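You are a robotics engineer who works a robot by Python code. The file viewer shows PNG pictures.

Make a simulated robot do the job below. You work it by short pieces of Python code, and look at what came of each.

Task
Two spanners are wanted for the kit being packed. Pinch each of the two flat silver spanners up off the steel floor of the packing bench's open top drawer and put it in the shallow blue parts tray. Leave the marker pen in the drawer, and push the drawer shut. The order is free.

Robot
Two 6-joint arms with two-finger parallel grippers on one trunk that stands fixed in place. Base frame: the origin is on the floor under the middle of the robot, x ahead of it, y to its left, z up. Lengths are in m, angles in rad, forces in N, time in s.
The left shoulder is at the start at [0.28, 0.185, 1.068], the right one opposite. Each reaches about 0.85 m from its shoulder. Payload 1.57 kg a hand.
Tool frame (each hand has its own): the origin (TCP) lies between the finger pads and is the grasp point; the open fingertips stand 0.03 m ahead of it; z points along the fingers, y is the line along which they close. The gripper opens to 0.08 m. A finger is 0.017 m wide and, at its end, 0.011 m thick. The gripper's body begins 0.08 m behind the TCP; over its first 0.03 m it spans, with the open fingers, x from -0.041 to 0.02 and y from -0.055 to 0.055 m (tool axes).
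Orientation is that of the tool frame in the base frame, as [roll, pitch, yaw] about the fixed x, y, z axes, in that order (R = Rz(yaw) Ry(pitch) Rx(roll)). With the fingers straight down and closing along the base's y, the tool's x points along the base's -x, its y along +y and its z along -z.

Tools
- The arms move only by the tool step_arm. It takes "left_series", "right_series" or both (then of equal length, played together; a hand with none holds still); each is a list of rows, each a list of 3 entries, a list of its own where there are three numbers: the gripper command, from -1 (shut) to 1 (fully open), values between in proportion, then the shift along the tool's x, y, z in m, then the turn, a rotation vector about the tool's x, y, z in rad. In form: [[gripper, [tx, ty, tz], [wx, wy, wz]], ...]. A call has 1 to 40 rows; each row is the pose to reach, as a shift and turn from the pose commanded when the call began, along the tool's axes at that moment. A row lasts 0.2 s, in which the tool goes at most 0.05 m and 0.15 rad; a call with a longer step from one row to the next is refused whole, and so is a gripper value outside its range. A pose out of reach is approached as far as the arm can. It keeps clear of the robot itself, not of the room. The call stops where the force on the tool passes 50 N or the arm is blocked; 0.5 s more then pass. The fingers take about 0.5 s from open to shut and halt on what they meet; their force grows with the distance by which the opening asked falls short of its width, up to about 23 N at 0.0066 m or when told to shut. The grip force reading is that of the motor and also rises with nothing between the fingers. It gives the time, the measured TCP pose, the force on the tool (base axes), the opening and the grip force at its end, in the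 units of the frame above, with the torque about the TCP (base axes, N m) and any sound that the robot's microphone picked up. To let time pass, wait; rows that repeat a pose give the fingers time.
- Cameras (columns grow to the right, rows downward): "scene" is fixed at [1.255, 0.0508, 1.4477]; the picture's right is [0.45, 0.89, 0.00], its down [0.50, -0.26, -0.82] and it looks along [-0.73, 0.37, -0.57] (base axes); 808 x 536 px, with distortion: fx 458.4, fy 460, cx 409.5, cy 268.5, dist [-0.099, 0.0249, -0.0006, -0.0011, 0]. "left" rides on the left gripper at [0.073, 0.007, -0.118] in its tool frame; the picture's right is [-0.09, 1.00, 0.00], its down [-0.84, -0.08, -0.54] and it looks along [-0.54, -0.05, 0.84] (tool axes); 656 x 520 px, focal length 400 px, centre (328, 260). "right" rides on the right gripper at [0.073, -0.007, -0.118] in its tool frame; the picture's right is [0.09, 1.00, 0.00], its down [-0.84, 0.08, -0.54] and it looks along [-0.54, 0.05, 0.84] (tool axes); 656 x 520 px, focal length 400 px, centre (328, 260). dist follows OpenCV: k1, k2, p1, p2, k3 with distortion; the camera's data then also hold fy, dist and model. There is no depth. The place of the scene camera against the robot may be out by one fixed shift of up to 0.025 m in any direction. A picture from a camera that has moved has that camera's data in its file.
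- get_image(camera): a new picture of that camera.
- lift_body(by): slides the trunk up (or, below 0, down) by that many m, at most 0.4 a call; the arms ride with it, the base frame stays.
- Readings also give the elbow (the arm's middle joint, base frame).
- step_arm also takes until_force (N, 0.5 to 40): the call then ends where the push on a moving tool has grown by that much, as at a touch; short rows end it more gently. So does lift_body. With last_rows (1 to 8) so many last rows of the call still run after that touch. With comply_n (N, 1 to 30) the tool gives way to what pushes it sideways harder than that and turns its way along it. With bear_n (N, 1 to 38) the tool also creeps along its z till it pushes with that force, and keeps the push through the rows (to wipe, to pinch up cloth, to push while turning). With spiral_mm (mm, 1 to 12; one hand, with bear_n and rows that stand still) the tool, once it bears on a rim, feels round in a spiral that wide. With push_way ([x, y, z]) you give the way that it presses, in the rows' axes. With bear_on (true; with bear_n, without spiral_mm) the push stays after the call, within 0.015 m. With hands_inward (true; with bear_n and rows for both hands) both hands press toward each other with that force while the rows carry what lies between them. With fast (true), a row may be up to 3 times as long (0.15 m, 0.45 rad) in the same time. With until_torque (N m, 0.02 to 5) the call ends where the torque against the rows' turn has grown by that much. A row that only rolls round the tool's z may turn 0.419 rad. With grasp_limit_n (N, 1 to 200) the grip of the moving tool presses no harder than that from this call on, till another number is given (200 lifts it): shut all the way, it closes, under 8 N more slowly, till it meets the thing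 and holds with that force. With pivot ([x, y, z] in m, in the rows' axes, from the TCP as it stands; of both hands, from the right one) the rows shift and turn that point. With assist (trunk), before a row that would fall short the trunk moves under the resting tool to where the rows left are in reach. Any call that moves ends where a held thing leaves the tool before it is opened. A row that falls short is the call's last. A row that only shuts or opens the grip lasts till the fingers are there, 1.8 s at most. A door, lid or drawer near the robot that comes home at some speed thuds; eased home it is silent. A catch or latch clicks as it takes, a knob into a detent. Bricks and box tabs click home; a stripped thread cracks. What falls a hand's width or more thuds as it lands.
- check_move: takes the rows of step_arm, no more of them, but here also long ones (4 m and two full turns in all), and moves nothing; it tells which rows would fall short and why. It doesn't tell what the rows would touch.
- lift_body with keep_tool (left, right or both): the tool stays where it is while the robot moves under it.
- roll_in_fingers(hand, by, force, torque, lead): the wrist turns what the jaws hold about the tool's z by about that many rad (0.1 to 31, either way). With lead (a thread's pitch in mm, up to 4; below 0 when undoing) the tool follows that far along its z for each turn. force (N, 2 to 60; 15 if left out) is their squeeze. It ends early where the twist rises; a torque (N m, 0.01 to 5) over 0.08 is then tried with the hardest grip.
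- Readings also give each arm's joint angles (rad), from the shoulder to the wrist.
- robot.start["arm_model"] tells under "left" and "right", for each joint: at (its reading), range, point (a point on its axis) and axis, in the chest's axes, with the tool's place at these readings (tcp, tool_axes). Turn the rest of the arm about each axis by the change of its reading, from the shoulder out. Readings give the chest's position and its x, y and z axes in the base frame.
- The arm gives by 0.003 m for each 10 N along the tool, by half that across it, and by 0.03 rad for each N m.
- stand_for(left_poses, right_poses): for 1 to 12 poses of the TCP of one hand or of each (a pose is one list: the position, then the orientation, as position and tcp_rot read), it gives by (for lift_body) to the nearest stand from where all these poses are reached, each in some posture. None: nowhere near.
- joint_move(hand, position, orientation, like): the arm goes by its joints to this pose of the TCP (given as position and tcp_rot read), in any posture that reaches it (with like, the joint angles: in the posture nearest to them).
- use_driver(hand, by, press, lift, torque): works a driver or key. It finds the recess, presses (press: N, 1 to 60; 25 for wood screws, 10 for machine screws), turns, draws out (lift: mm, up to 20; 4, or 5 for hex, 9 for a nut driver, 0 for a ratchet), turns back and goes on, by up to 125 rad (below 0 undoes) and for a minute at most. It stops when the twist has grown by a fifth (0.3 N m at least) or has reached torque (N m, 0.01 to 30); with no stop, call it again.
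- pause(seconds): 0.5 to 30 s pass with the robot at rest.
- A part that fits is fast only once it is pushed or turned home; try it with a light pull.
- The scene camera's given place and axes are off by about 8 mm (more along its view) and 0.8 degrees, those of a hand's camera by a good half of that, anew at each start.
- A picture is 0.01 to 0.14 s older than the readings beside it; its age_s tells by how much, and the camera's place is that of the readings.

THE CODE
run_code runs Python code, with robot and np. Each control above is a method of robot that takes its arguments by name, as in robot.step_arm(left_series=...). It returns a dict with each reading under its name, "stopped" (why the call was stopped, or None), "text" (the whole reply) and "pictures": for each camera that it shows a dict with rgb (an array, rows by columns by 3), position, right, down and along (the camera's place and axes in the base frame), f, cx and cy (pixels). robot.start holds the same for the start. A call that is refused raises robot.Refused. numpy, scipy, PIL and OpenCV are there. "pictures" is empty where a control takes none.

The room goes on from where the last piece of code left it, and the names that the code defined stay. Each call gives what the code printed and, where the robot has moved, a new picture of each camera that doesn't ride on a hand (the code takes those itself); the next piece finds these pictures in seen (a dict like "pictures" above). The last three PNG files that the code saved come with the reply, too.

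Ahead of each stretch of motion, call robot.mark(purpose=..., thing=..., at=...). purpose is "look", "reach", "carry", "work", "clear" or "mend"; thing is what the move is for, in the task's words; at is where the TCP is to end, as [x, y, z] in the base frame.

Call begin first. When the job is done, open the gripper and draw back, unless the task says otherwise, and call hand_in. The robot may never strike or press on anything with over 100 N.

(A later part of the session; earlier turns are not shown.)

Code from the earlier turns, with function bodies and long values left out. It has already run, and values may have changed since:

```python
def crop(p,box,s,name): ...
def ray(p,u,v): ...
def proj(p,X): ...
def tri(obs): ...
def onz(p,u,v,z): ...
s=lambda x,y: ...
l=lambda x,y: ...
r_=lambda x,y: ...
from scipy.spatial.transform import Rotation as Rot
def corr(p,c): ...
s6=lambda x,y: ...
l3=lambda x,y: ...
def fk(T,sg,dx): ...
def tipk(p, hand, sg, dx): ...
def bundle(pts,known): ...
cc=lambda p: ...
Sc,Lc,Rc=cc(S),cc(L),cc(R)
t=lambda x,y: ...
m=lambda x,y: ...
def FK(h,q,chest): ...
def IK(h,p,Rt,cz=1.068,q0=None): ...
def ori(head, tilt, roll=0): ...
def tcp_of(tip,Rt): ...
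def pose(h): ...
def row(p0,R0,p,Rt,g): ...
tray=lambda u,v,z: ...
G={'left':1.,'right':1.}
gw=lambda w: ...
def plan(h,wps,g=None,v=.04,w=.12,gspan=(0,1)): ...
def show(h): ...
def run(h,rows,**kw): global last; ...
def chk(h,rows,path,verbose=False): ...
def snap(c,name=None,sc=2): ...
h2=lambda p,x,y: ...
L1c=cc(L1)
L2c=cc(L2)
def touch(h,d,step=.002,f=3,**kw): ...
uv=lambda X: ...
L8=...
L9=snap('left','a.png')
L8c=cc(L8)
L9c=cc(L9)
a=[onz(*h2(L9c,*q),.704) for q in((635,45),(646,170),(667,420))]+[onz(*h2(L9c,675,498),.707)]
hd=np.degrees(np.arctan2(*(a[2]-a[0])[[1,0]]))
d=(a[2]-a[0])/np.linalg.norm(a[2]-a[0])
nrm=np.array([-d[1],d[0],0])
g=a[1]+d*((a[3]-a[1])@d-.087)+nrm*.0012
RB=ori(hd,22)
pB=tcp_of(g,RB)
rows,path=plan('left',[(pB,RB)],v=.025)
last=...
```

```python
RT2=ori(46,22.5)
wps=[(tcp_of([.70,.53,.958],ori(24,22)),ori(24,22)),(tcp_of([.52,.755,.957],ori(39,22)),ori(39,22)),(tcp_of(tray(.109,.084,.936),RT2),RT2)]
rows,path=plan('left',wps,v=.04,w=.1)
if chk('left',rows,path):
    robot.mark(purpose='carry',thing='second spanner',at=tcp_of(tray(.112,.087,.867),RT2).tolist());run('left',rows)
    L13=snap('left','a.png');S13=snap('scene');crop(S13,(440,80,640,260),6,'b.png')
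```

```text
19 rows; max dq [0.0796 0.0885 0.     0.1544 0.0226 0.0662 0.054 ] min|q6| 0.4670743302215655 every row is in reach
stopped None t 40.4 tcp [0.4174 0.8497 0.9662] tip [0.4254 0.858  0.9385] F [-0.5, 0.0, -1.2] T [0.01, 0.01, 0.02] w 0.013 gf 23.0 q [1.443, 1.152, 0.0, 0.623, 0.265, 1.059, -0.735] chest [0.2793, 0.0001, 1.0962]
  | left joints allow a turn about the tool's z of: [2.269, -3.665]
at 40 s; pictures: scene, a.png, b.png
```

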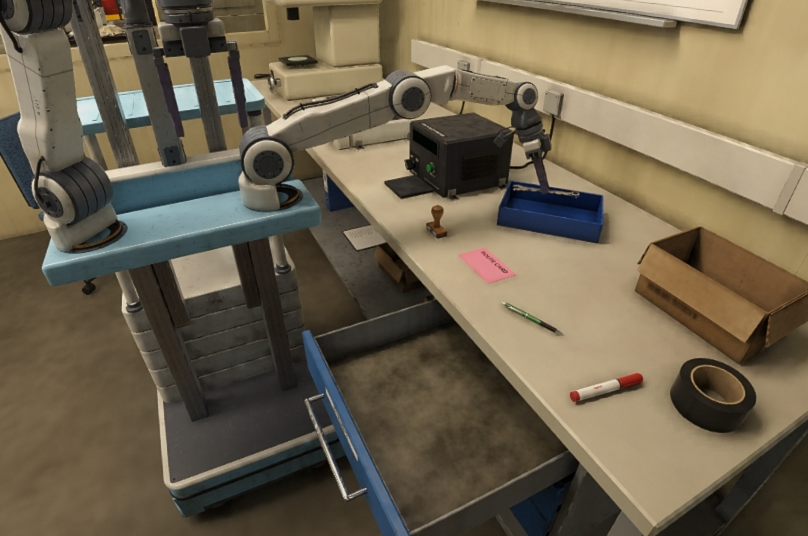

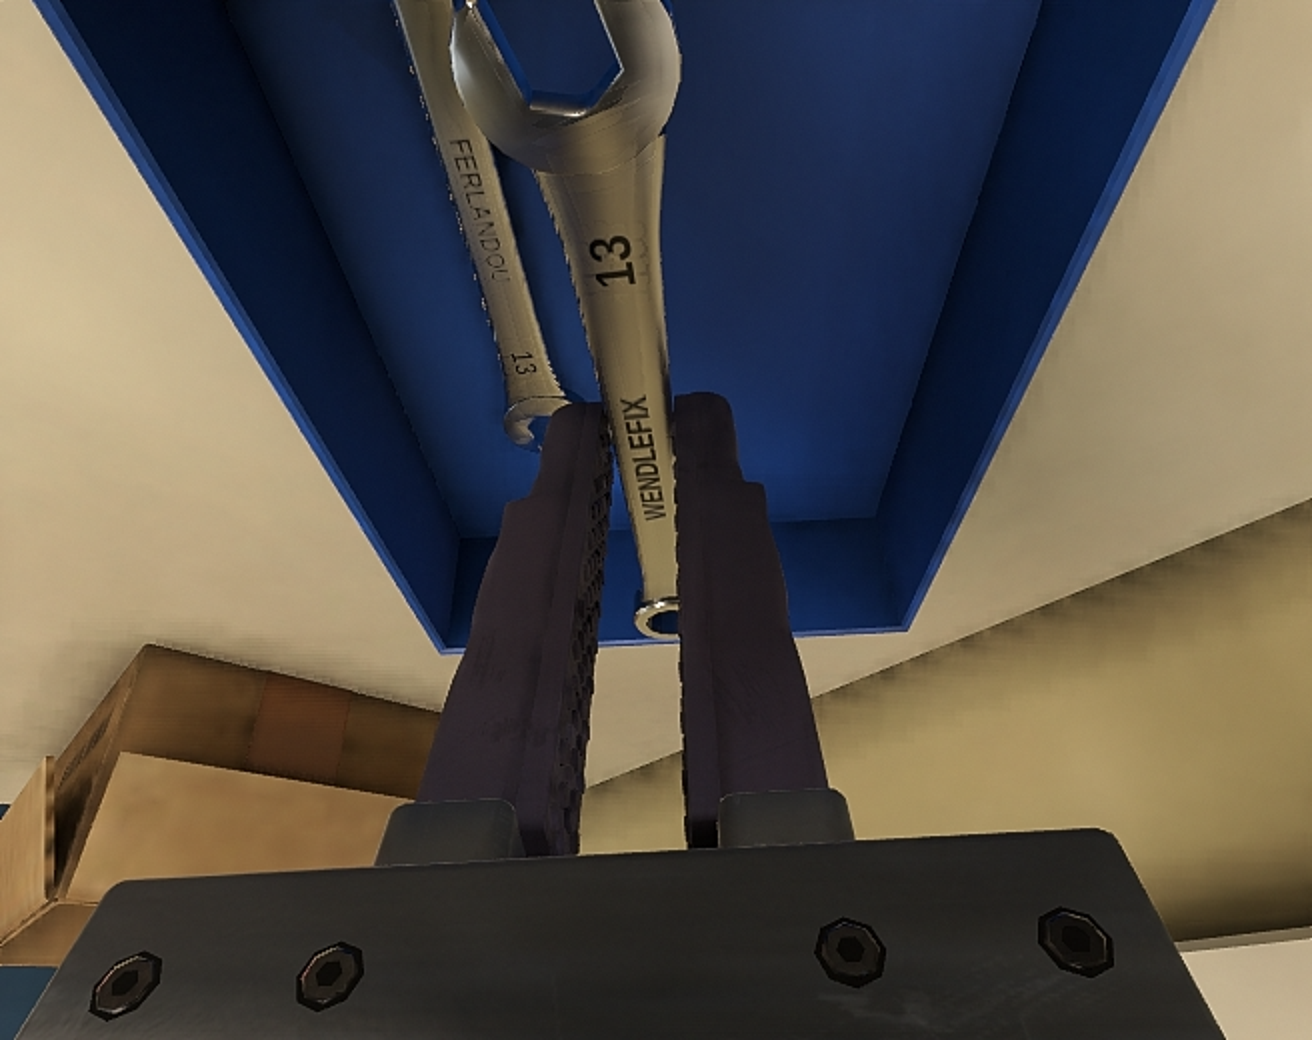

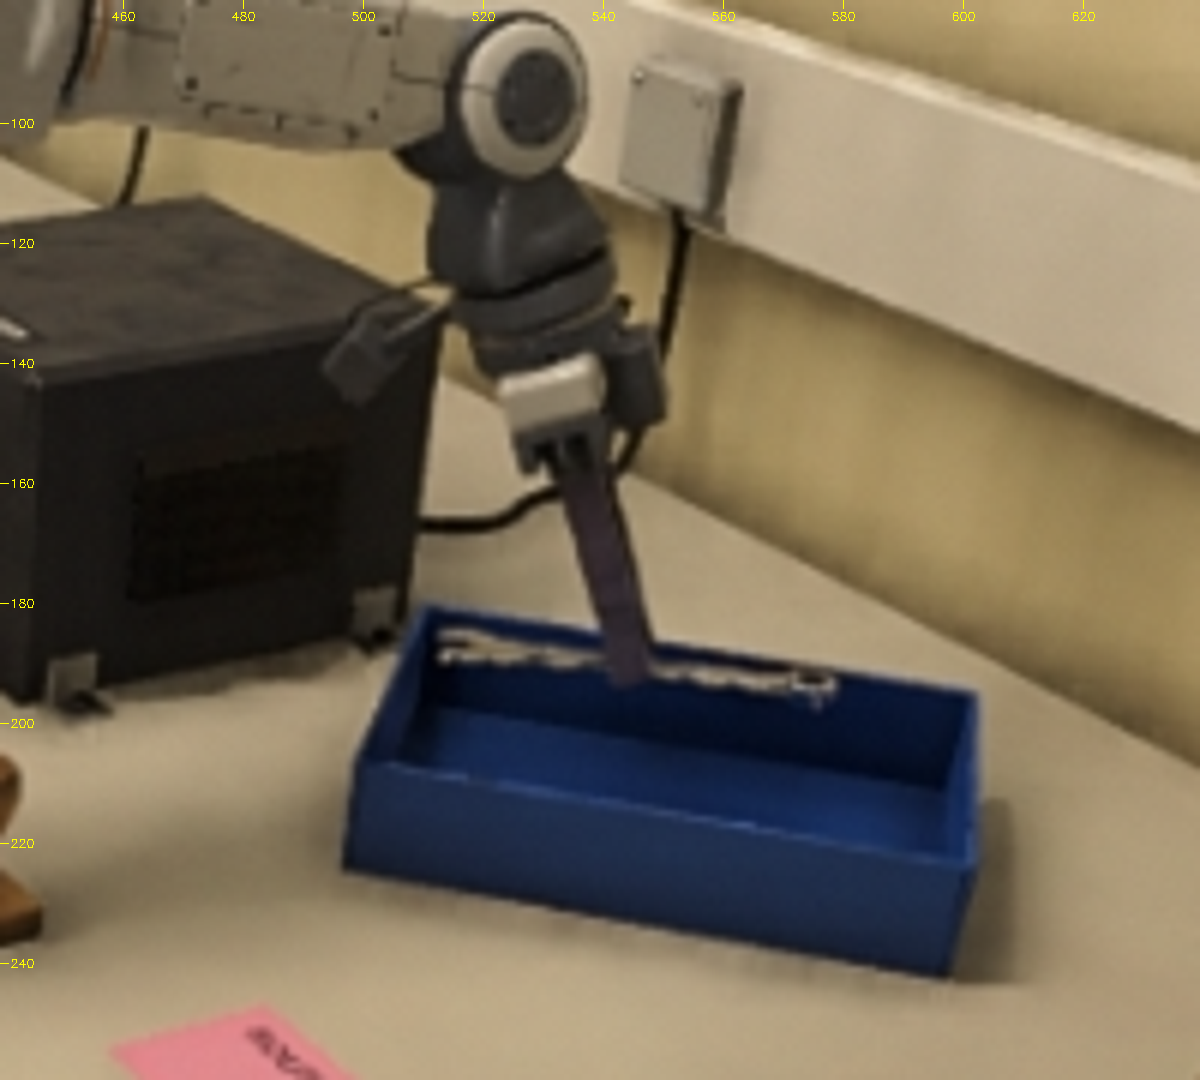

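```python
L13c=cc(L13);print([uv(onz(*h2(L13c,*q),.867)) for q in((422,3),(480,210),(523,362))])
RT2=ori(45.5,22);pT=tcp_of(tray(.112,.088,.874),RT2)
rows,path=plan('left',[(pT,RT2)],v=.022)
if chk('left',rows,path):
    run('left',rows)
    if not last['stopped'] and last['left_ft_force'][2]<1: touch('left',[0,0,-.018],step=.0015,f=2.)
    L14=snap('left','a.png')
```

```text
[array([0.0545, 0.0435, 0.867 ]), array([0.1017, 0.0448, 0.867 ]), array([0.154 , 0.0465, 0.867 ])]
6 rows; max dq [0.0002 0.0369 0.     0.0184 0.0021 0.0177 0.0087] min|q6| 1.0056231726086469 every row is in reach
stopped None t 42.0 tcp [0.4161 0.8568 0.9027] tip [0.424  0.8648 0.8749] F [-0.1, -0.6, 0.1] T [0.01, -0.02, 0.02] w 0.013 gf 23.2 q [1.445, 1.286, 0.0, 0.555, 0.274, 1.005, -0.761] chest [0.2793, 0.0001, 1.0962]
  | left joints allow a turn about the tool's z of: [2.094, -3.665]
stopped stopped in row 8 (left hand): the force on the tool changed by as much as was asked; the commanded pose now lies on the row's line, as far along as the tool got t 44.0 tcp [0.4169 0.8565 0.8944] tip [0.4248 0.8645 0.8666] F [-0.1, -0.2, 0.3] T [0.04, -0.03, -0.03] w 0.013 gf 22.7 q [1.445, 1.3, 0.0, 0.552, 0.276, 0.995, -0.766] chest [0.2793, 0.0, 1.0962]
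  | left joints allow a turn about the tool's z of: [2.094, -3.665]
  | stopped in row 8 (left hand): the force on the tool changed by as much as was asked; the commanded pose now lies on the row's line, as far along as the tool got
at 44 s; pictures: scene, a.png
```

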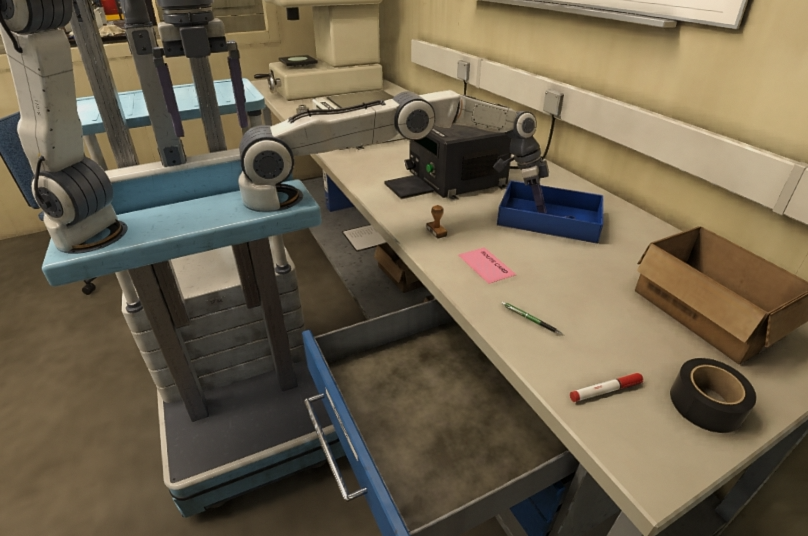

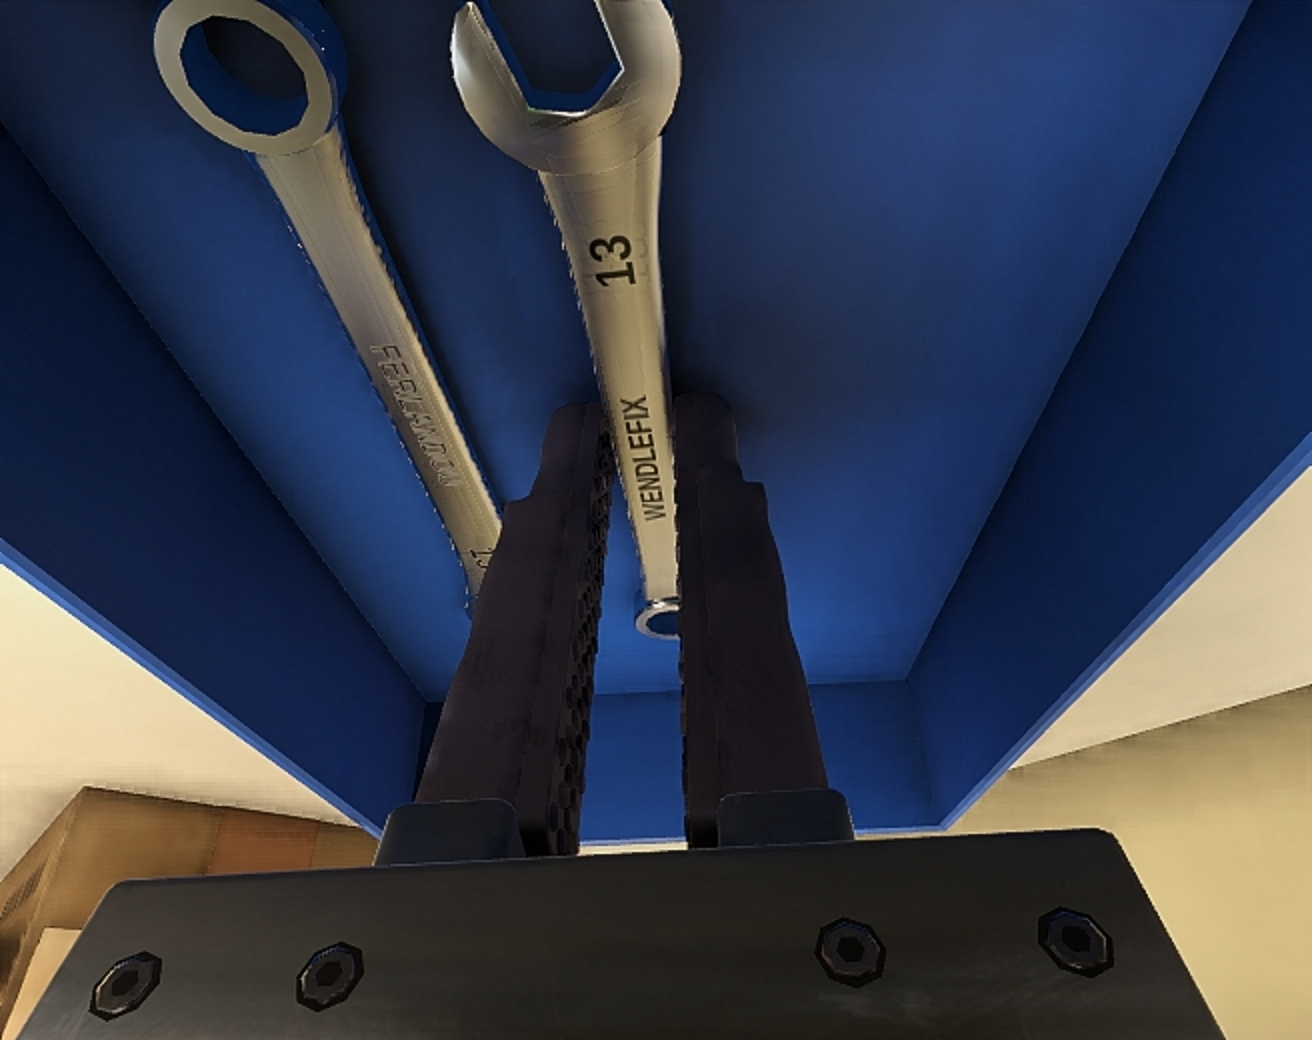

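```python
def onp(p,u,v,ax,val):
    o,d=ray(p,u,v);return o+d*(val-o[ax])/d[ax]
print('lower fronts',[onp(Rc,*r_(*q)[1:],0,.51) for q in((800,96),(893,126),(1030,168),(1060,172))],'top front',[onp(Rc,*r_(*q)[1:],0,.51) for q in((247,86),(288,133))])
print('scene lower',[onp(Sc,*s(*q)[1:],0,.985) for q in((1372,990),(1290,1200))],[onp(Sc,*s(*q)[1:],1,.49) for q in((1372,990),(1290,1200),(1450,870))])
print('front face',onz(Rc,*r_(288,133)[1:],.792),onz(Rc,*r_(97,1205)[1:],.792),'label',[onp(Sc,*s(*q)[1:],1,.16) for q in((180,487),(338,852))])
print('cabinet rail',tri([h2(L2c,1150,850),h2(L1c,1150,480)]))
for hd_,tl,ro in((75,60,0),(75,60,60),(80,60,80),(80,65,80),(85,60,85)):
  for x in(.60,.68):
    RP=ori(hd_,tl)@Rot.from_euler('z',ro,degrees=True).as_matrix()
    wps=[(tcp_of([x,.13,.765],RP),RP)]
    rows,path=plan('right',wps,g=-1);print(hd_,tl,ro,x,end=' ');chk('right',rows,path)
    q=last['right_joint angles']
    for p,Rt in path:q,e=IK('right',p,Rt,1.096,q)
    print('    ',q,end=' ')
    for y in np.linspace(.15,.5,8):q,e=IK('right',tcp_of([x,y,.765],RP),RP,1.096,q)
    print(q,round(e,4))
```

```text
lower fronts [array([0.51  , 0.4907, 0.4153]), array([0.51  , 0.4879, 0.5292]), array([0.51  , 0.4893, 0.6485]), array([0.51  , 0.5005, 0.6513])] top front [array([0.51  , 0.164 , 0.6618]), array([0.51  , 0.1624, 0.7883])]
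scene lower [array([0.985 , 0.4846, 0.6729]), array([0.985 , 0.4864, 0.5114])] [array([0.9818, 0.49  , 0.6635]), array([0.9829, 0.49  , 0.5038]), array([0.9922, 0.49  , 0.7551])]
front face [0.5096 0.1618 0.792 ] [0.9815 0.1565 0.792 ] label [array([0.6605, 0.16  , 0.7787]), array([0.8196, 0.16  , 0.762 ])]
cabinet rail (array([0.3877, 0.4465, 0.8278]), [array([60.7, 11.4]), array([-41.4,   0.8])])
75 60 0 0.6 [0.5894 0.1216 0.8448] [-0.4741  0.7799  0.      2.418   2.423   0.9084 -3.002 ] 0.0109
[0.5938 0.1251 0.8129] [-0.4118  0.9195  0.      2.2958  2.262   0.9531 -3.002 ] 0.0258
[0.597  0.1276 0.7889] [-0.3707  1.0267  0.      2.1879  2.1434  0.9831 -3.002 ] 0.0352
[0.599  0.1292 0.773 ] [-0.3461  1.0999  0.      2.1086  2.0666  1.0041 -3.002 ] 0.0405
[0.6   0.13  0.765] [-0.3346  1.1371  0.      2.0668  2.0293  1.0152 -3.002 ] 0.0428
17 rows; max dq [0.0649 0.1725 0.     0.1714 1.2914 0.2256 1.4116] min|q6| 0.17886259694431123 right hand would fall short: row 13, 14, 15, 16, 17 (row 13: joint 6 at its end (1 is at the shoulder); short by 0.018 m and 0.052 rad; another posture of the arm reaches the last pose; with assist the robot looks for a place from which the rows are in reach)
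     [-0.3347  1.1365  0.      2.0673  2.0293  1.0152 -3.002 ] [-1.0625  1.4574  0.      1.0105  2.5909  0.416  -2.755 ] 0.0
75 60 0 0.68 [0.6655 0.1251 0.8129] [-0.3436  0.9735  0.      2.1246  2.2153  0.9206 -3.002 ] 0.0035
[0.6728 0.1276 0.7889] [-0.3079  1.0807  0.      2.01    2.1109  0.9601 -3.002 ] 0.0096
[0.6776 0.1292 0.773 ] [-0.2871  1.1532  0.      1.9265  2.045   0.986  -3.002 ] 0.0128
[0.68  0.13  0.765] [-0.2775  1.1899  0.      1.8826  2.0133  0.9991 -3.002 ] 0.0141
17 rows; max dq [0.0509 0.1553 0.     0.159  0.9044 0.2103 1.031 ] min|q6| 0.223403762474988 right hand would fall short: row 15, 16, 17 (row 15: joint 6 at its end (1 is at the shoulder); short by 0.027 m and 0.087 rad; another posture of the arm reaches the last pose; with assist the robot looks for a place from which the rows are in reach)
     [-0.2775  1.1893  0.      1.8831  2.0134  0.999  -3.002 ] [-0.9423  1.6648  0.      0.5146  1.7363  0.3204 -1.9348] 0.0
75 60 60 0.6 15 rows; max dq [0.0421 0.194  0.     0.1842 0.6405 0.2212 0.7098] min|q6| 0.35359149468463674 every row is in reach
     [-0.3694  1.1949  0.      2.1934  2.2943  1.2024 -2.3074] [-1.0626  1.4573  0.      1.0105  2.591   0.4159 -1.7079] 0.0
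75 60 60 0.68 16 rows; max dq [0.0451 0.1604 0.     0.1581 0.4938 0.2024 0.5638] min|q6| 0.41677007546425476 every row is in reach
     [-0.2886  1.1958  0.      1.934   2.1151  1.041  -2.0827] [-0.9424  1.6647  0.      0.5148  1.7366  0.3203 -0.8879] 0.0
80 60 80 0.6 15 rows; max dq [0.0443 0.1862 0.     0.1773 0.4664 0.2098 0.5338] min|q6| 0.4603277483015797 every row is in reach
     [-0.3336  1.1897  0.      2.1415  2.162   1.1465 -1.927 ] [-1.0287  1.4758  0.      0.9631  2.3269  0.4421 -1.1715] 0.0
80 60 80 0.68 16 rows; max dq [0.0493 0.1558 0.     0.1511 0.3588 0.1914 0.4122] min|q6| 0.5170666702887774 every row is in reach
     [-0.2636  1.204   0.      1.8697  1.9718  1.0195 -1.6731] [-0.9132  1.7953  0.      0.2288  1.2966  0.4291 -0.1306] 0.001
80 65 80 0.6 15 rows; max dq [0.0481 0.1954 0.     0.1832 0.4926 0.2169 0.5555] min|q6| 0.48555653855691255 every row is in reach
     [-0.303   1.2539  0.      2.1113  2.1264  1.2453 -1.9547] [-1.0219  1.5065  0.      0.9779  2.4611  0.555  -1.3074] 0.0
80 65 80 0.68 16 rows; max dq [0.0526 0.1636 0.     0.1566 0.3663 0.1979 0.4259] min|q6| 0.5422040733648927 every row is in reach
     [-0.2385  1.2607  0.      1.8425  1.9668  1.1193 -1.7062] [-0.9043  1.7877  0.      0.3179  1.6718  0.4449 -0.5092] 0.0
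85 60 85 0.6 15 rows; max dq [0.0472 0.1805 0.     0.1733 0.396  0.2036 0.4655] min|q6| 0.5220884196642371 every row is in reach
     [-0.3062  1.1876  0.      2.0839  2.0284  1.1009 -1.7926] [-0.9968  1.5038  0.      0.8929  2.0753  0.4812 -0.9031] 0.0
85 60 85 0.68 16 rows; max dq [0.0523 0.1533 0.     0.1471 0.2995 0.1854 0.3535] min|q6| 0.5784852150469588 every row is in reach
     [-0.2447  1.2157  0.      1.799   1.8294  1.0102 -1.5163] [-0.8913  1.7929  0.      0.2288  1.3048  0.5043 -0.1039] 0.0091
at 44 s; pictures: scene
```

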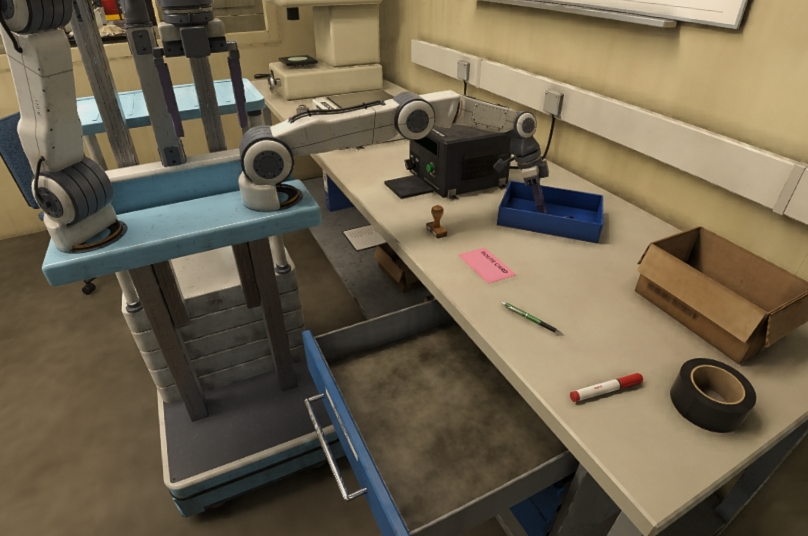

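```python
RW=ori(72,20);pW=tcp_of([.40,.69,1.04],RW)
robot.mark(purpose='clear',thing='second spanner',at=pW.tolist())
run('left',[[gw(.03),[0,0,0],[0,0,0]]])
rl,pl=plan('left',[(tcp_of(tray(.103,.083,.93),RT2),RT2),(pW,RW)],g=1,v=.027,w=.08,gspan=(.3,.9))
RP=ori(84,66)@Rot.from_euler('z',85,degrees=True).as_matrix();pP=tcp_of([.598,.138,.745],RP)
rr,pr=plan('right',[(pP,RP)],g=-1,gspan=(.1,.8))
ok=chk('left',rl,pl)&chk('right',rr,pr)
n=max(len(rl),len(rr));rl+=[rl[-1]]*(n-len(rl));rr+=[rr[-1]]*(n-len(rr))
if ok and last['left_grip_width']>.025:
    robot.mark(purpose='reach',thing='drawer',at=pP.tolist())
    last=robot.step_arm(left_series=rl,right_series=rr);G['left']=1;G['right']=-1;show('left');show('right')
    L15=snap('left','a.png');R1=snap('right','b.png')
```

```text
stopped None t 44.6 tcp [0.4169 0.8566 0.8944] tip [0.4248 0.8646 0.8666] F [0.8, -1.5, 0.0] T [0.01, -0.01, 0.04] w 0.0296 gf 0.0 q [1.445, 1.3, 0.0, 0.552, 0.276, 0.995, -0.766] chest [0.2793, 0.0, 1.0962]
  | left joints allow a turn about the tool's z of: [2.094, -3.665]
13 rows; max dq [0.0172 0.1062 0.     0.1452 0.0416 0.0488 0.1125] min|q6| 0.7311295773313626 every row is in reach
16 rows; max dq [0.0456 0.1817 0.     0.1726 0.4084 0.2023 0.4751] min|q6| 0.5209142615865572 every row is in reach
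stopped None t 48.4 tcp [0.3967 0.6799 1.0684] tip [0.3997 0.6898 1.0403] F [0.2, -0.2, -0.1] T [-0.01, -0.02, -0.03] w 0.0795 gf 0.1 q [1.351, 0.389, 0.0, 1.679, 0.042, 0.723, -0.124] chest [0.2793, 0.0, 1.0962]
  | left joints allow a turn about the tool's z of: [2.793, -3.142]
  | right joints allow a turn about the tool's z of: [4.712, -1.047]
stopped None t 48.4 tcp [0.5943 0.1106 0.758 ] tip [0.597  0.1379 0.7458] F [0.4, 0.1, 0.6] T [-0.01, -0.02, 0.01] w 0.0 gf 18.3 q [-0.298, 1.326, 0.0, 2.002, 2.039, 1.229, -1.834] chest [0.2793, 0.0, 1.0962]
  | left joints allow a turn about the tool's z of: [2.793, -3.142]
  | right joints allow a turn about the tool's z of: [4.712, -1.047]
at 48 s; pictures: scene, a.png, b.png
```

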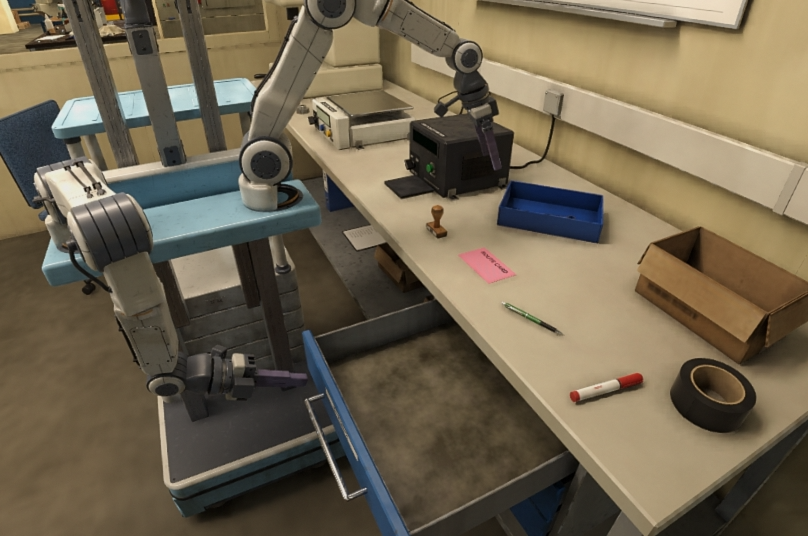

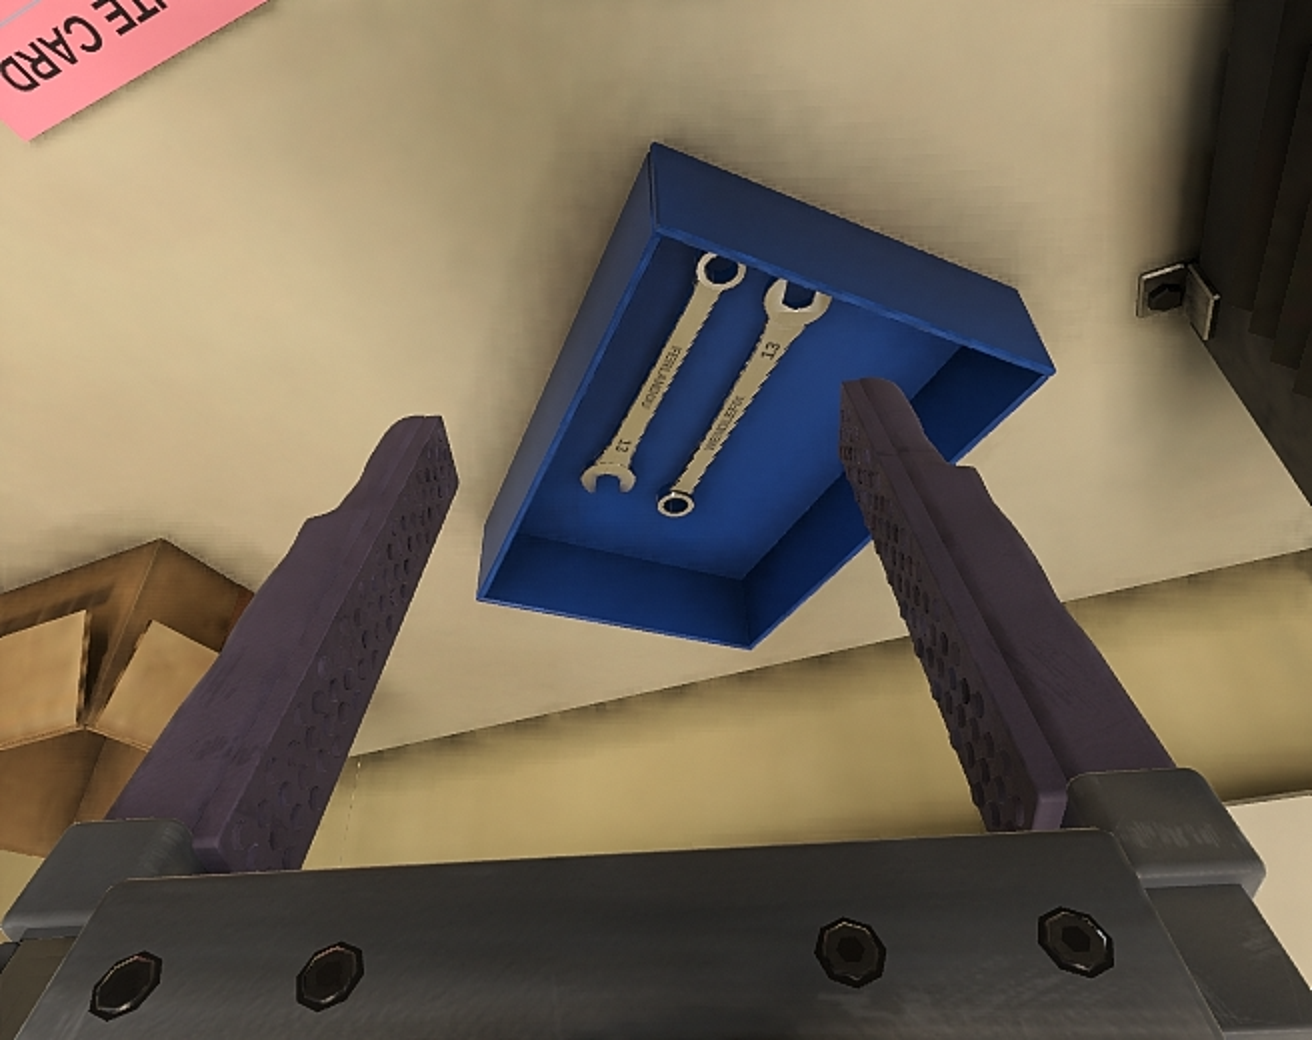

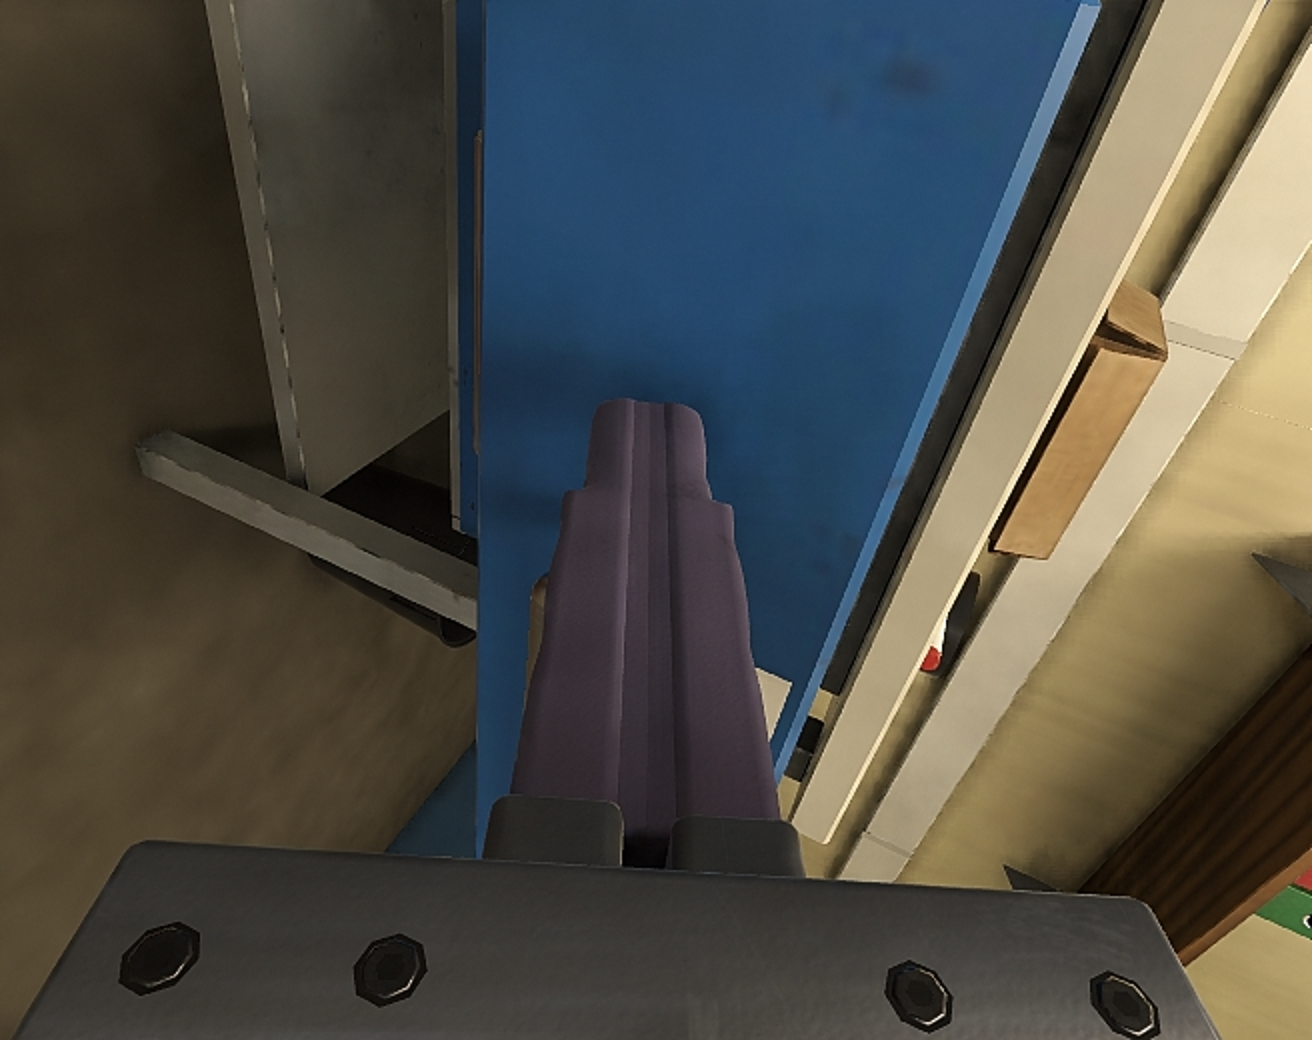

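```python
p0,R0=pose('right')
st=np.array([.005,.006,.006,.007,.009,.012]+[.015]*16+[.012,.009,.006,.004]);ys=np.cumsum(st);print(ys[-1])
path=[(p0+[0,y,0],R0) for y in ys];rows=[row(p0,R0,p,Rt,-1) for p,Rt in path]
if chk('right',rows,path):
    robot.mark(purpose='work',thing='drawer',at=tcp_of([.597,.484,.745],RP).tolist());run('right',rows)
    R2=snap('right','b.png')
```

```text
0.31600000000000017
26 rows; max dq [0.0412 0.0192 0.     0.0639 0.033  0.0384 0.0323] min|q6| 0.739926156655422 every row is in reach
stopped None t 54.0 tcp [0.5945 0.4259 0.7572] tip [0.5972 0.4531 0.7449] F [-2.0, -4.2, 1.5] T [0.01, 0.0, 0.08] w 0.0 gf 17.9 q [-0.942, 1.492, 0.0, 1.145, 2.386, 0.74, -1.279] chest [0.2792, -0.0001, 1.0962]
  | right joints allow a turn about the tool's z of: [4.189, -1.571]
at 54 s; pictures: scene, b.png
```

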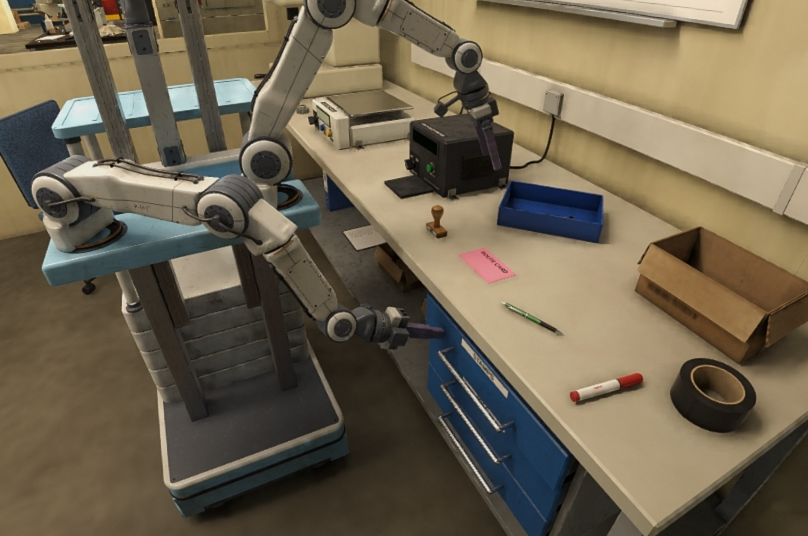

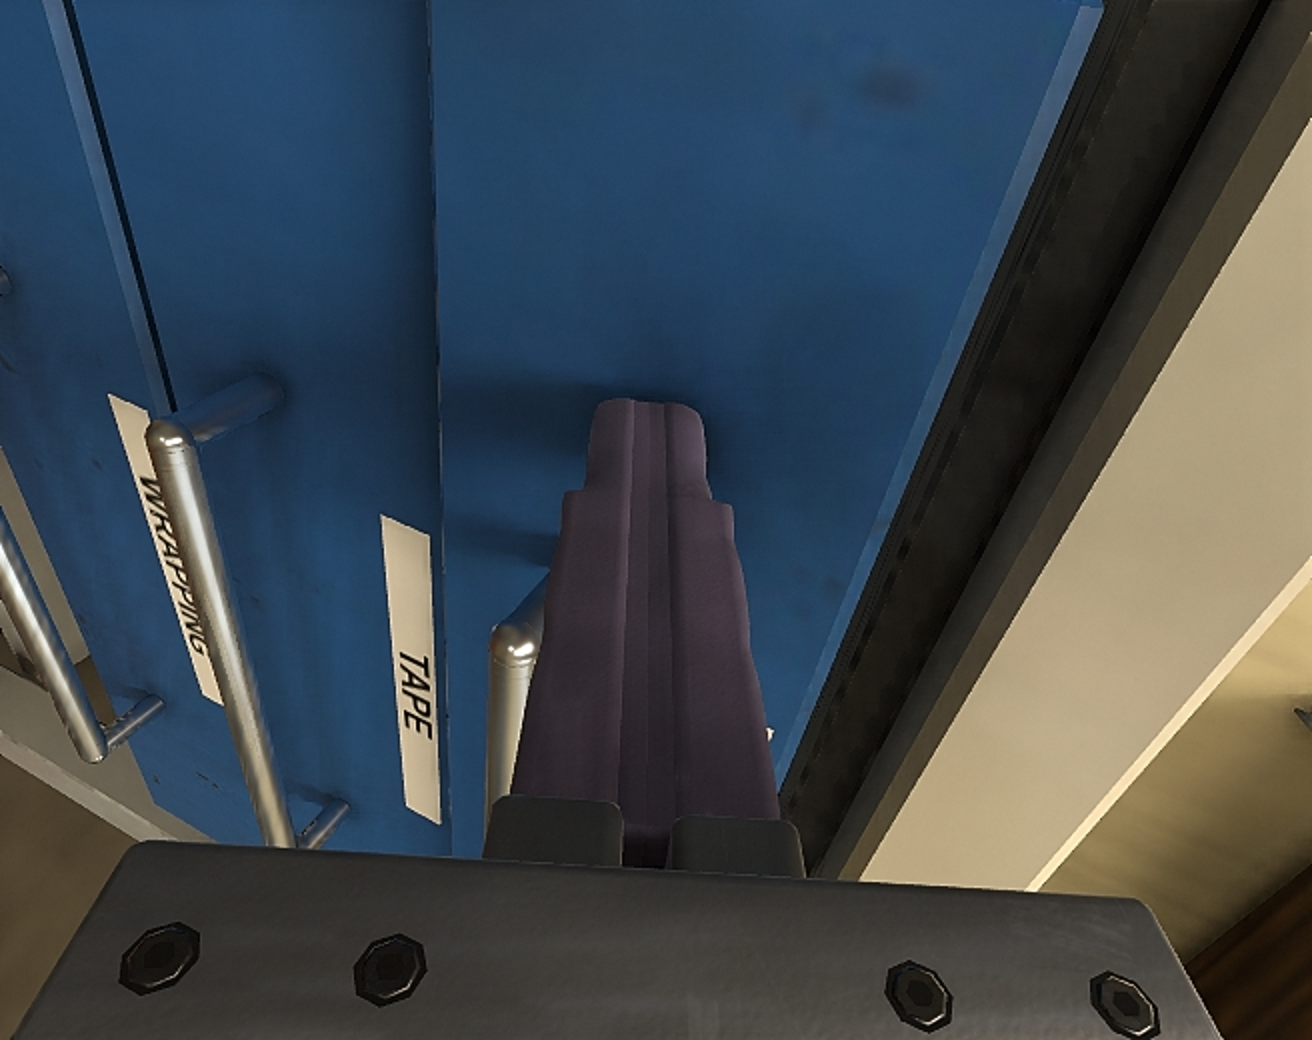

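```python
touch('right',[0,.048,0],step=.004,f=12)
R3=snap('right','b.png');S16=snap('scene');crop(S16,(390,280,610,536),4,'a.png')
```

```text
stopped stopped in row 6 (right hand): the force on the tool changed by as much as was asked; the commanded pose now lies on the row's line, as far along as the tool got t 55.7 tcp [0.5956 0.4384 0.7571] tip [0.5983 0.4656 0.7448] F [-0.1, -3.1, 0.3] T [0.0, 0.02, 0.04] w 0.0 gf 17.9 q [-0.956, 1.515, 0.0, 1.079, 2.374, 0.703, -1.243] chest [0.2793, 0.0, 1.0962]
  | right joints allow a turn about the tool's z of: [4.189, -1.745]
  | heard: click
  | stopped in row 6 (right hand): the force on the tool changed by as much as was asked; the commanded pose now lies on the row's line, as far along as the tool got
at 56 s; pictures: scene, b.png, a.png
```

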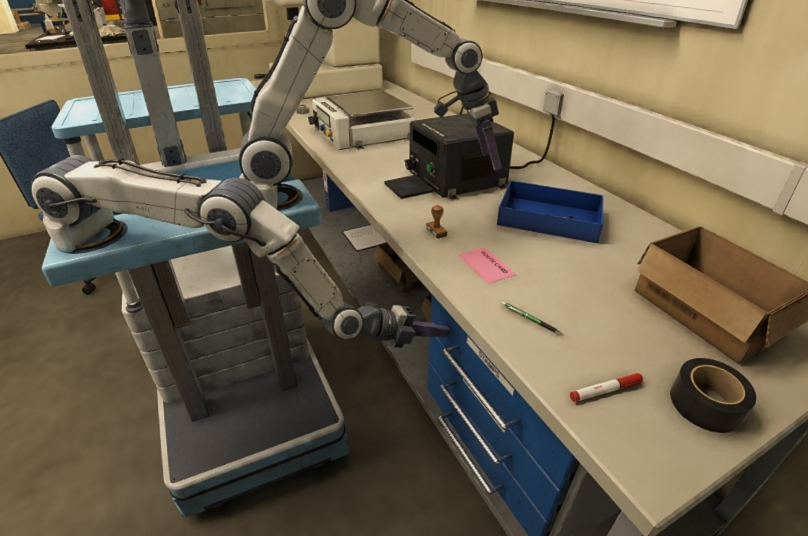

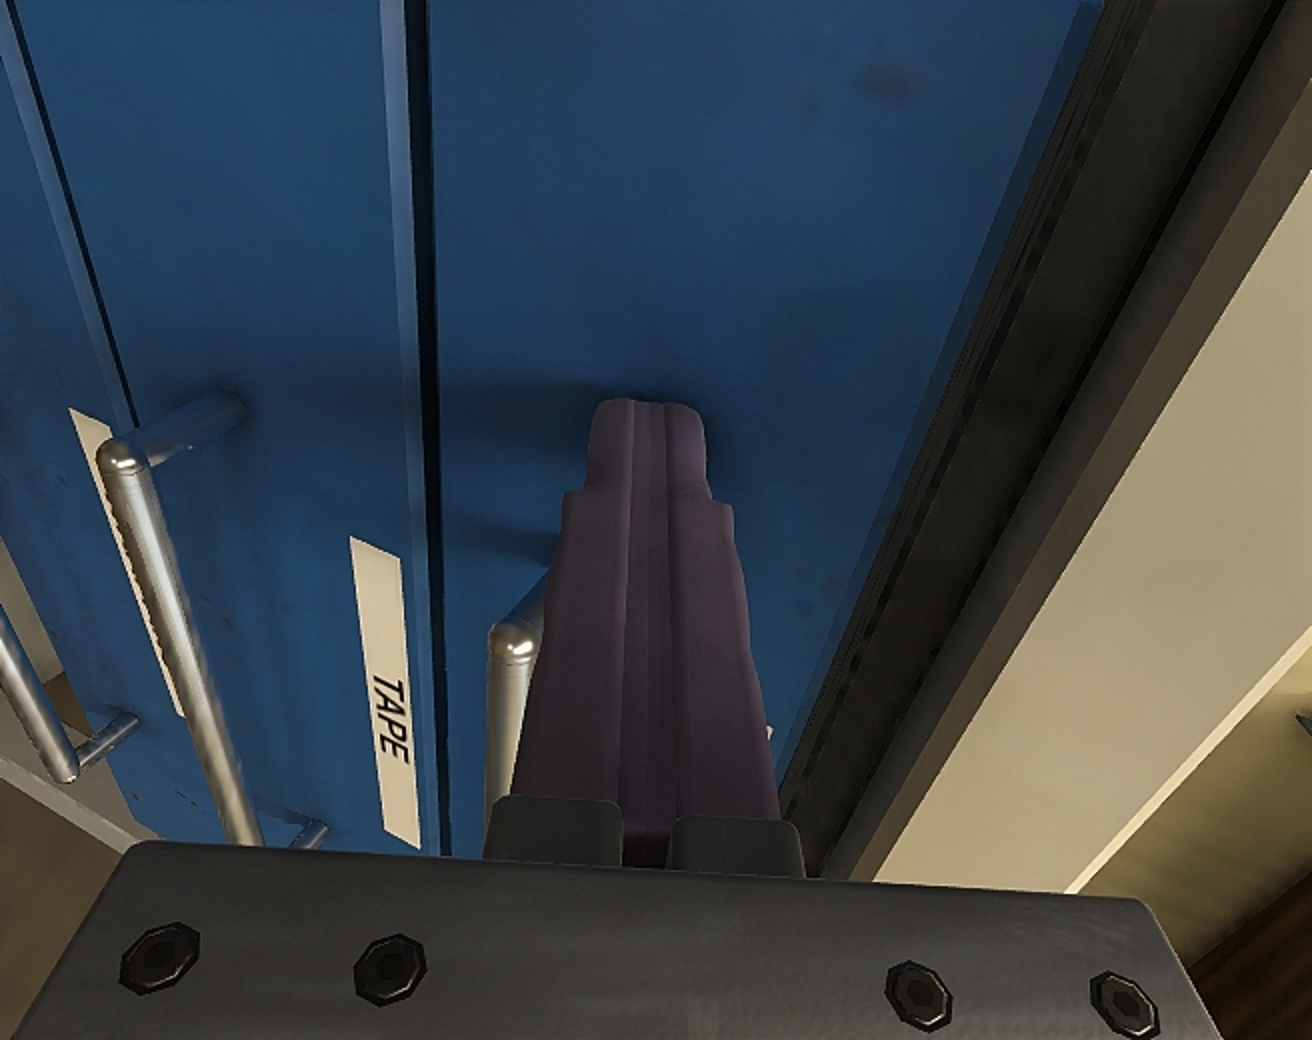

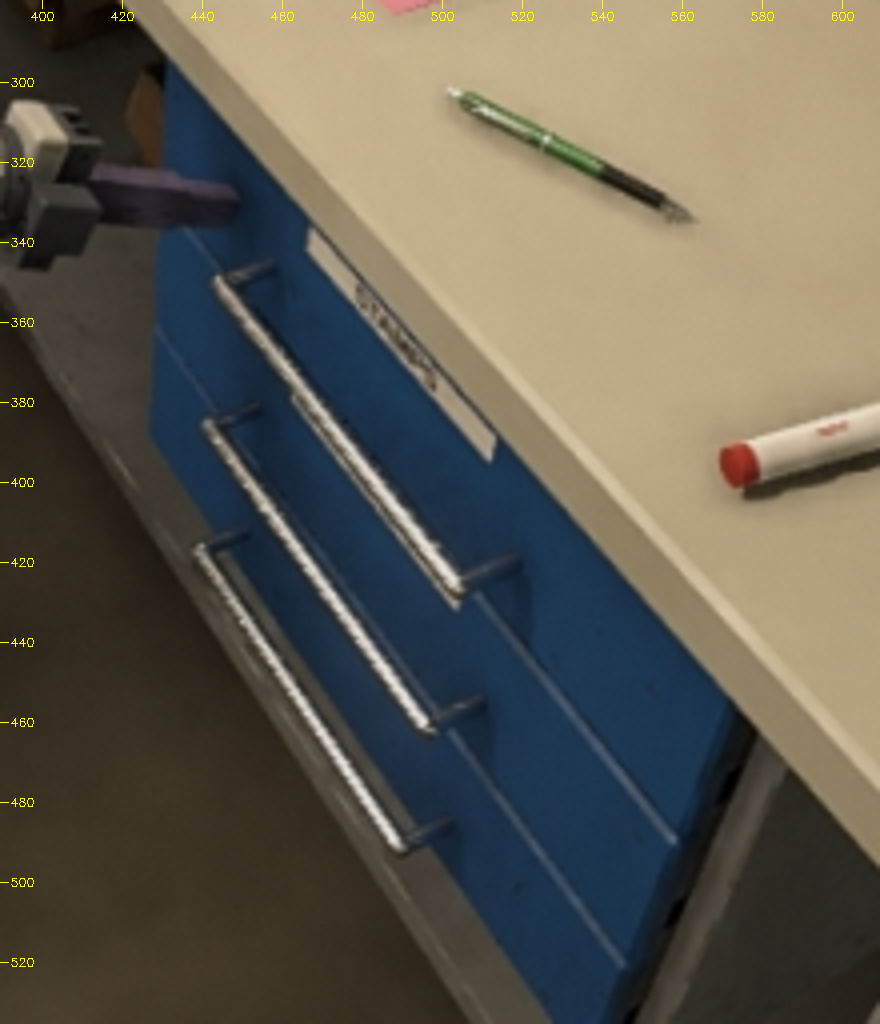

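```python
p0,R0=pose('right');pE=p0+[-.012,-.17,.06]
rows,path=plan('right',[(pE,R0)],g=1,gspan=(.35,1),v=.035)
if chk('right',rows,path):
    robot.mark(purpose='clear',thing='drawer',at=pE.tolist());run('right',rows)
R4=snap('right','b.png');S17=snap('scene');crop(S17,(390,280,610,536),4,'a.png');L17=snap('left','c.png',1)
```

```text
8 rows; max dq [0.0458 0.074  0.     0.1674 0.0227 0.0793 0.0694] min|q6| 0.731285841162229 every row is in reach
stopped None t 57.8 tcp [0.5828 0.268  0.8161] tip [0.5857 0.2952 0.8039] F [0.5, 1.0, 0.7] T [0.0, 0.01, 0.03] w 0.0801 gf 0.1 q [-0.728, 1.161, 0.0, 1.895, 2.377, 1.087, -1.592] chest [0.2793, 0.0, 1.0962]
  | right joints allow a turn about the tool's z of: [4.538, -1.396]
at 58 s; pictures: scene, b.png, a.png, c.png
```

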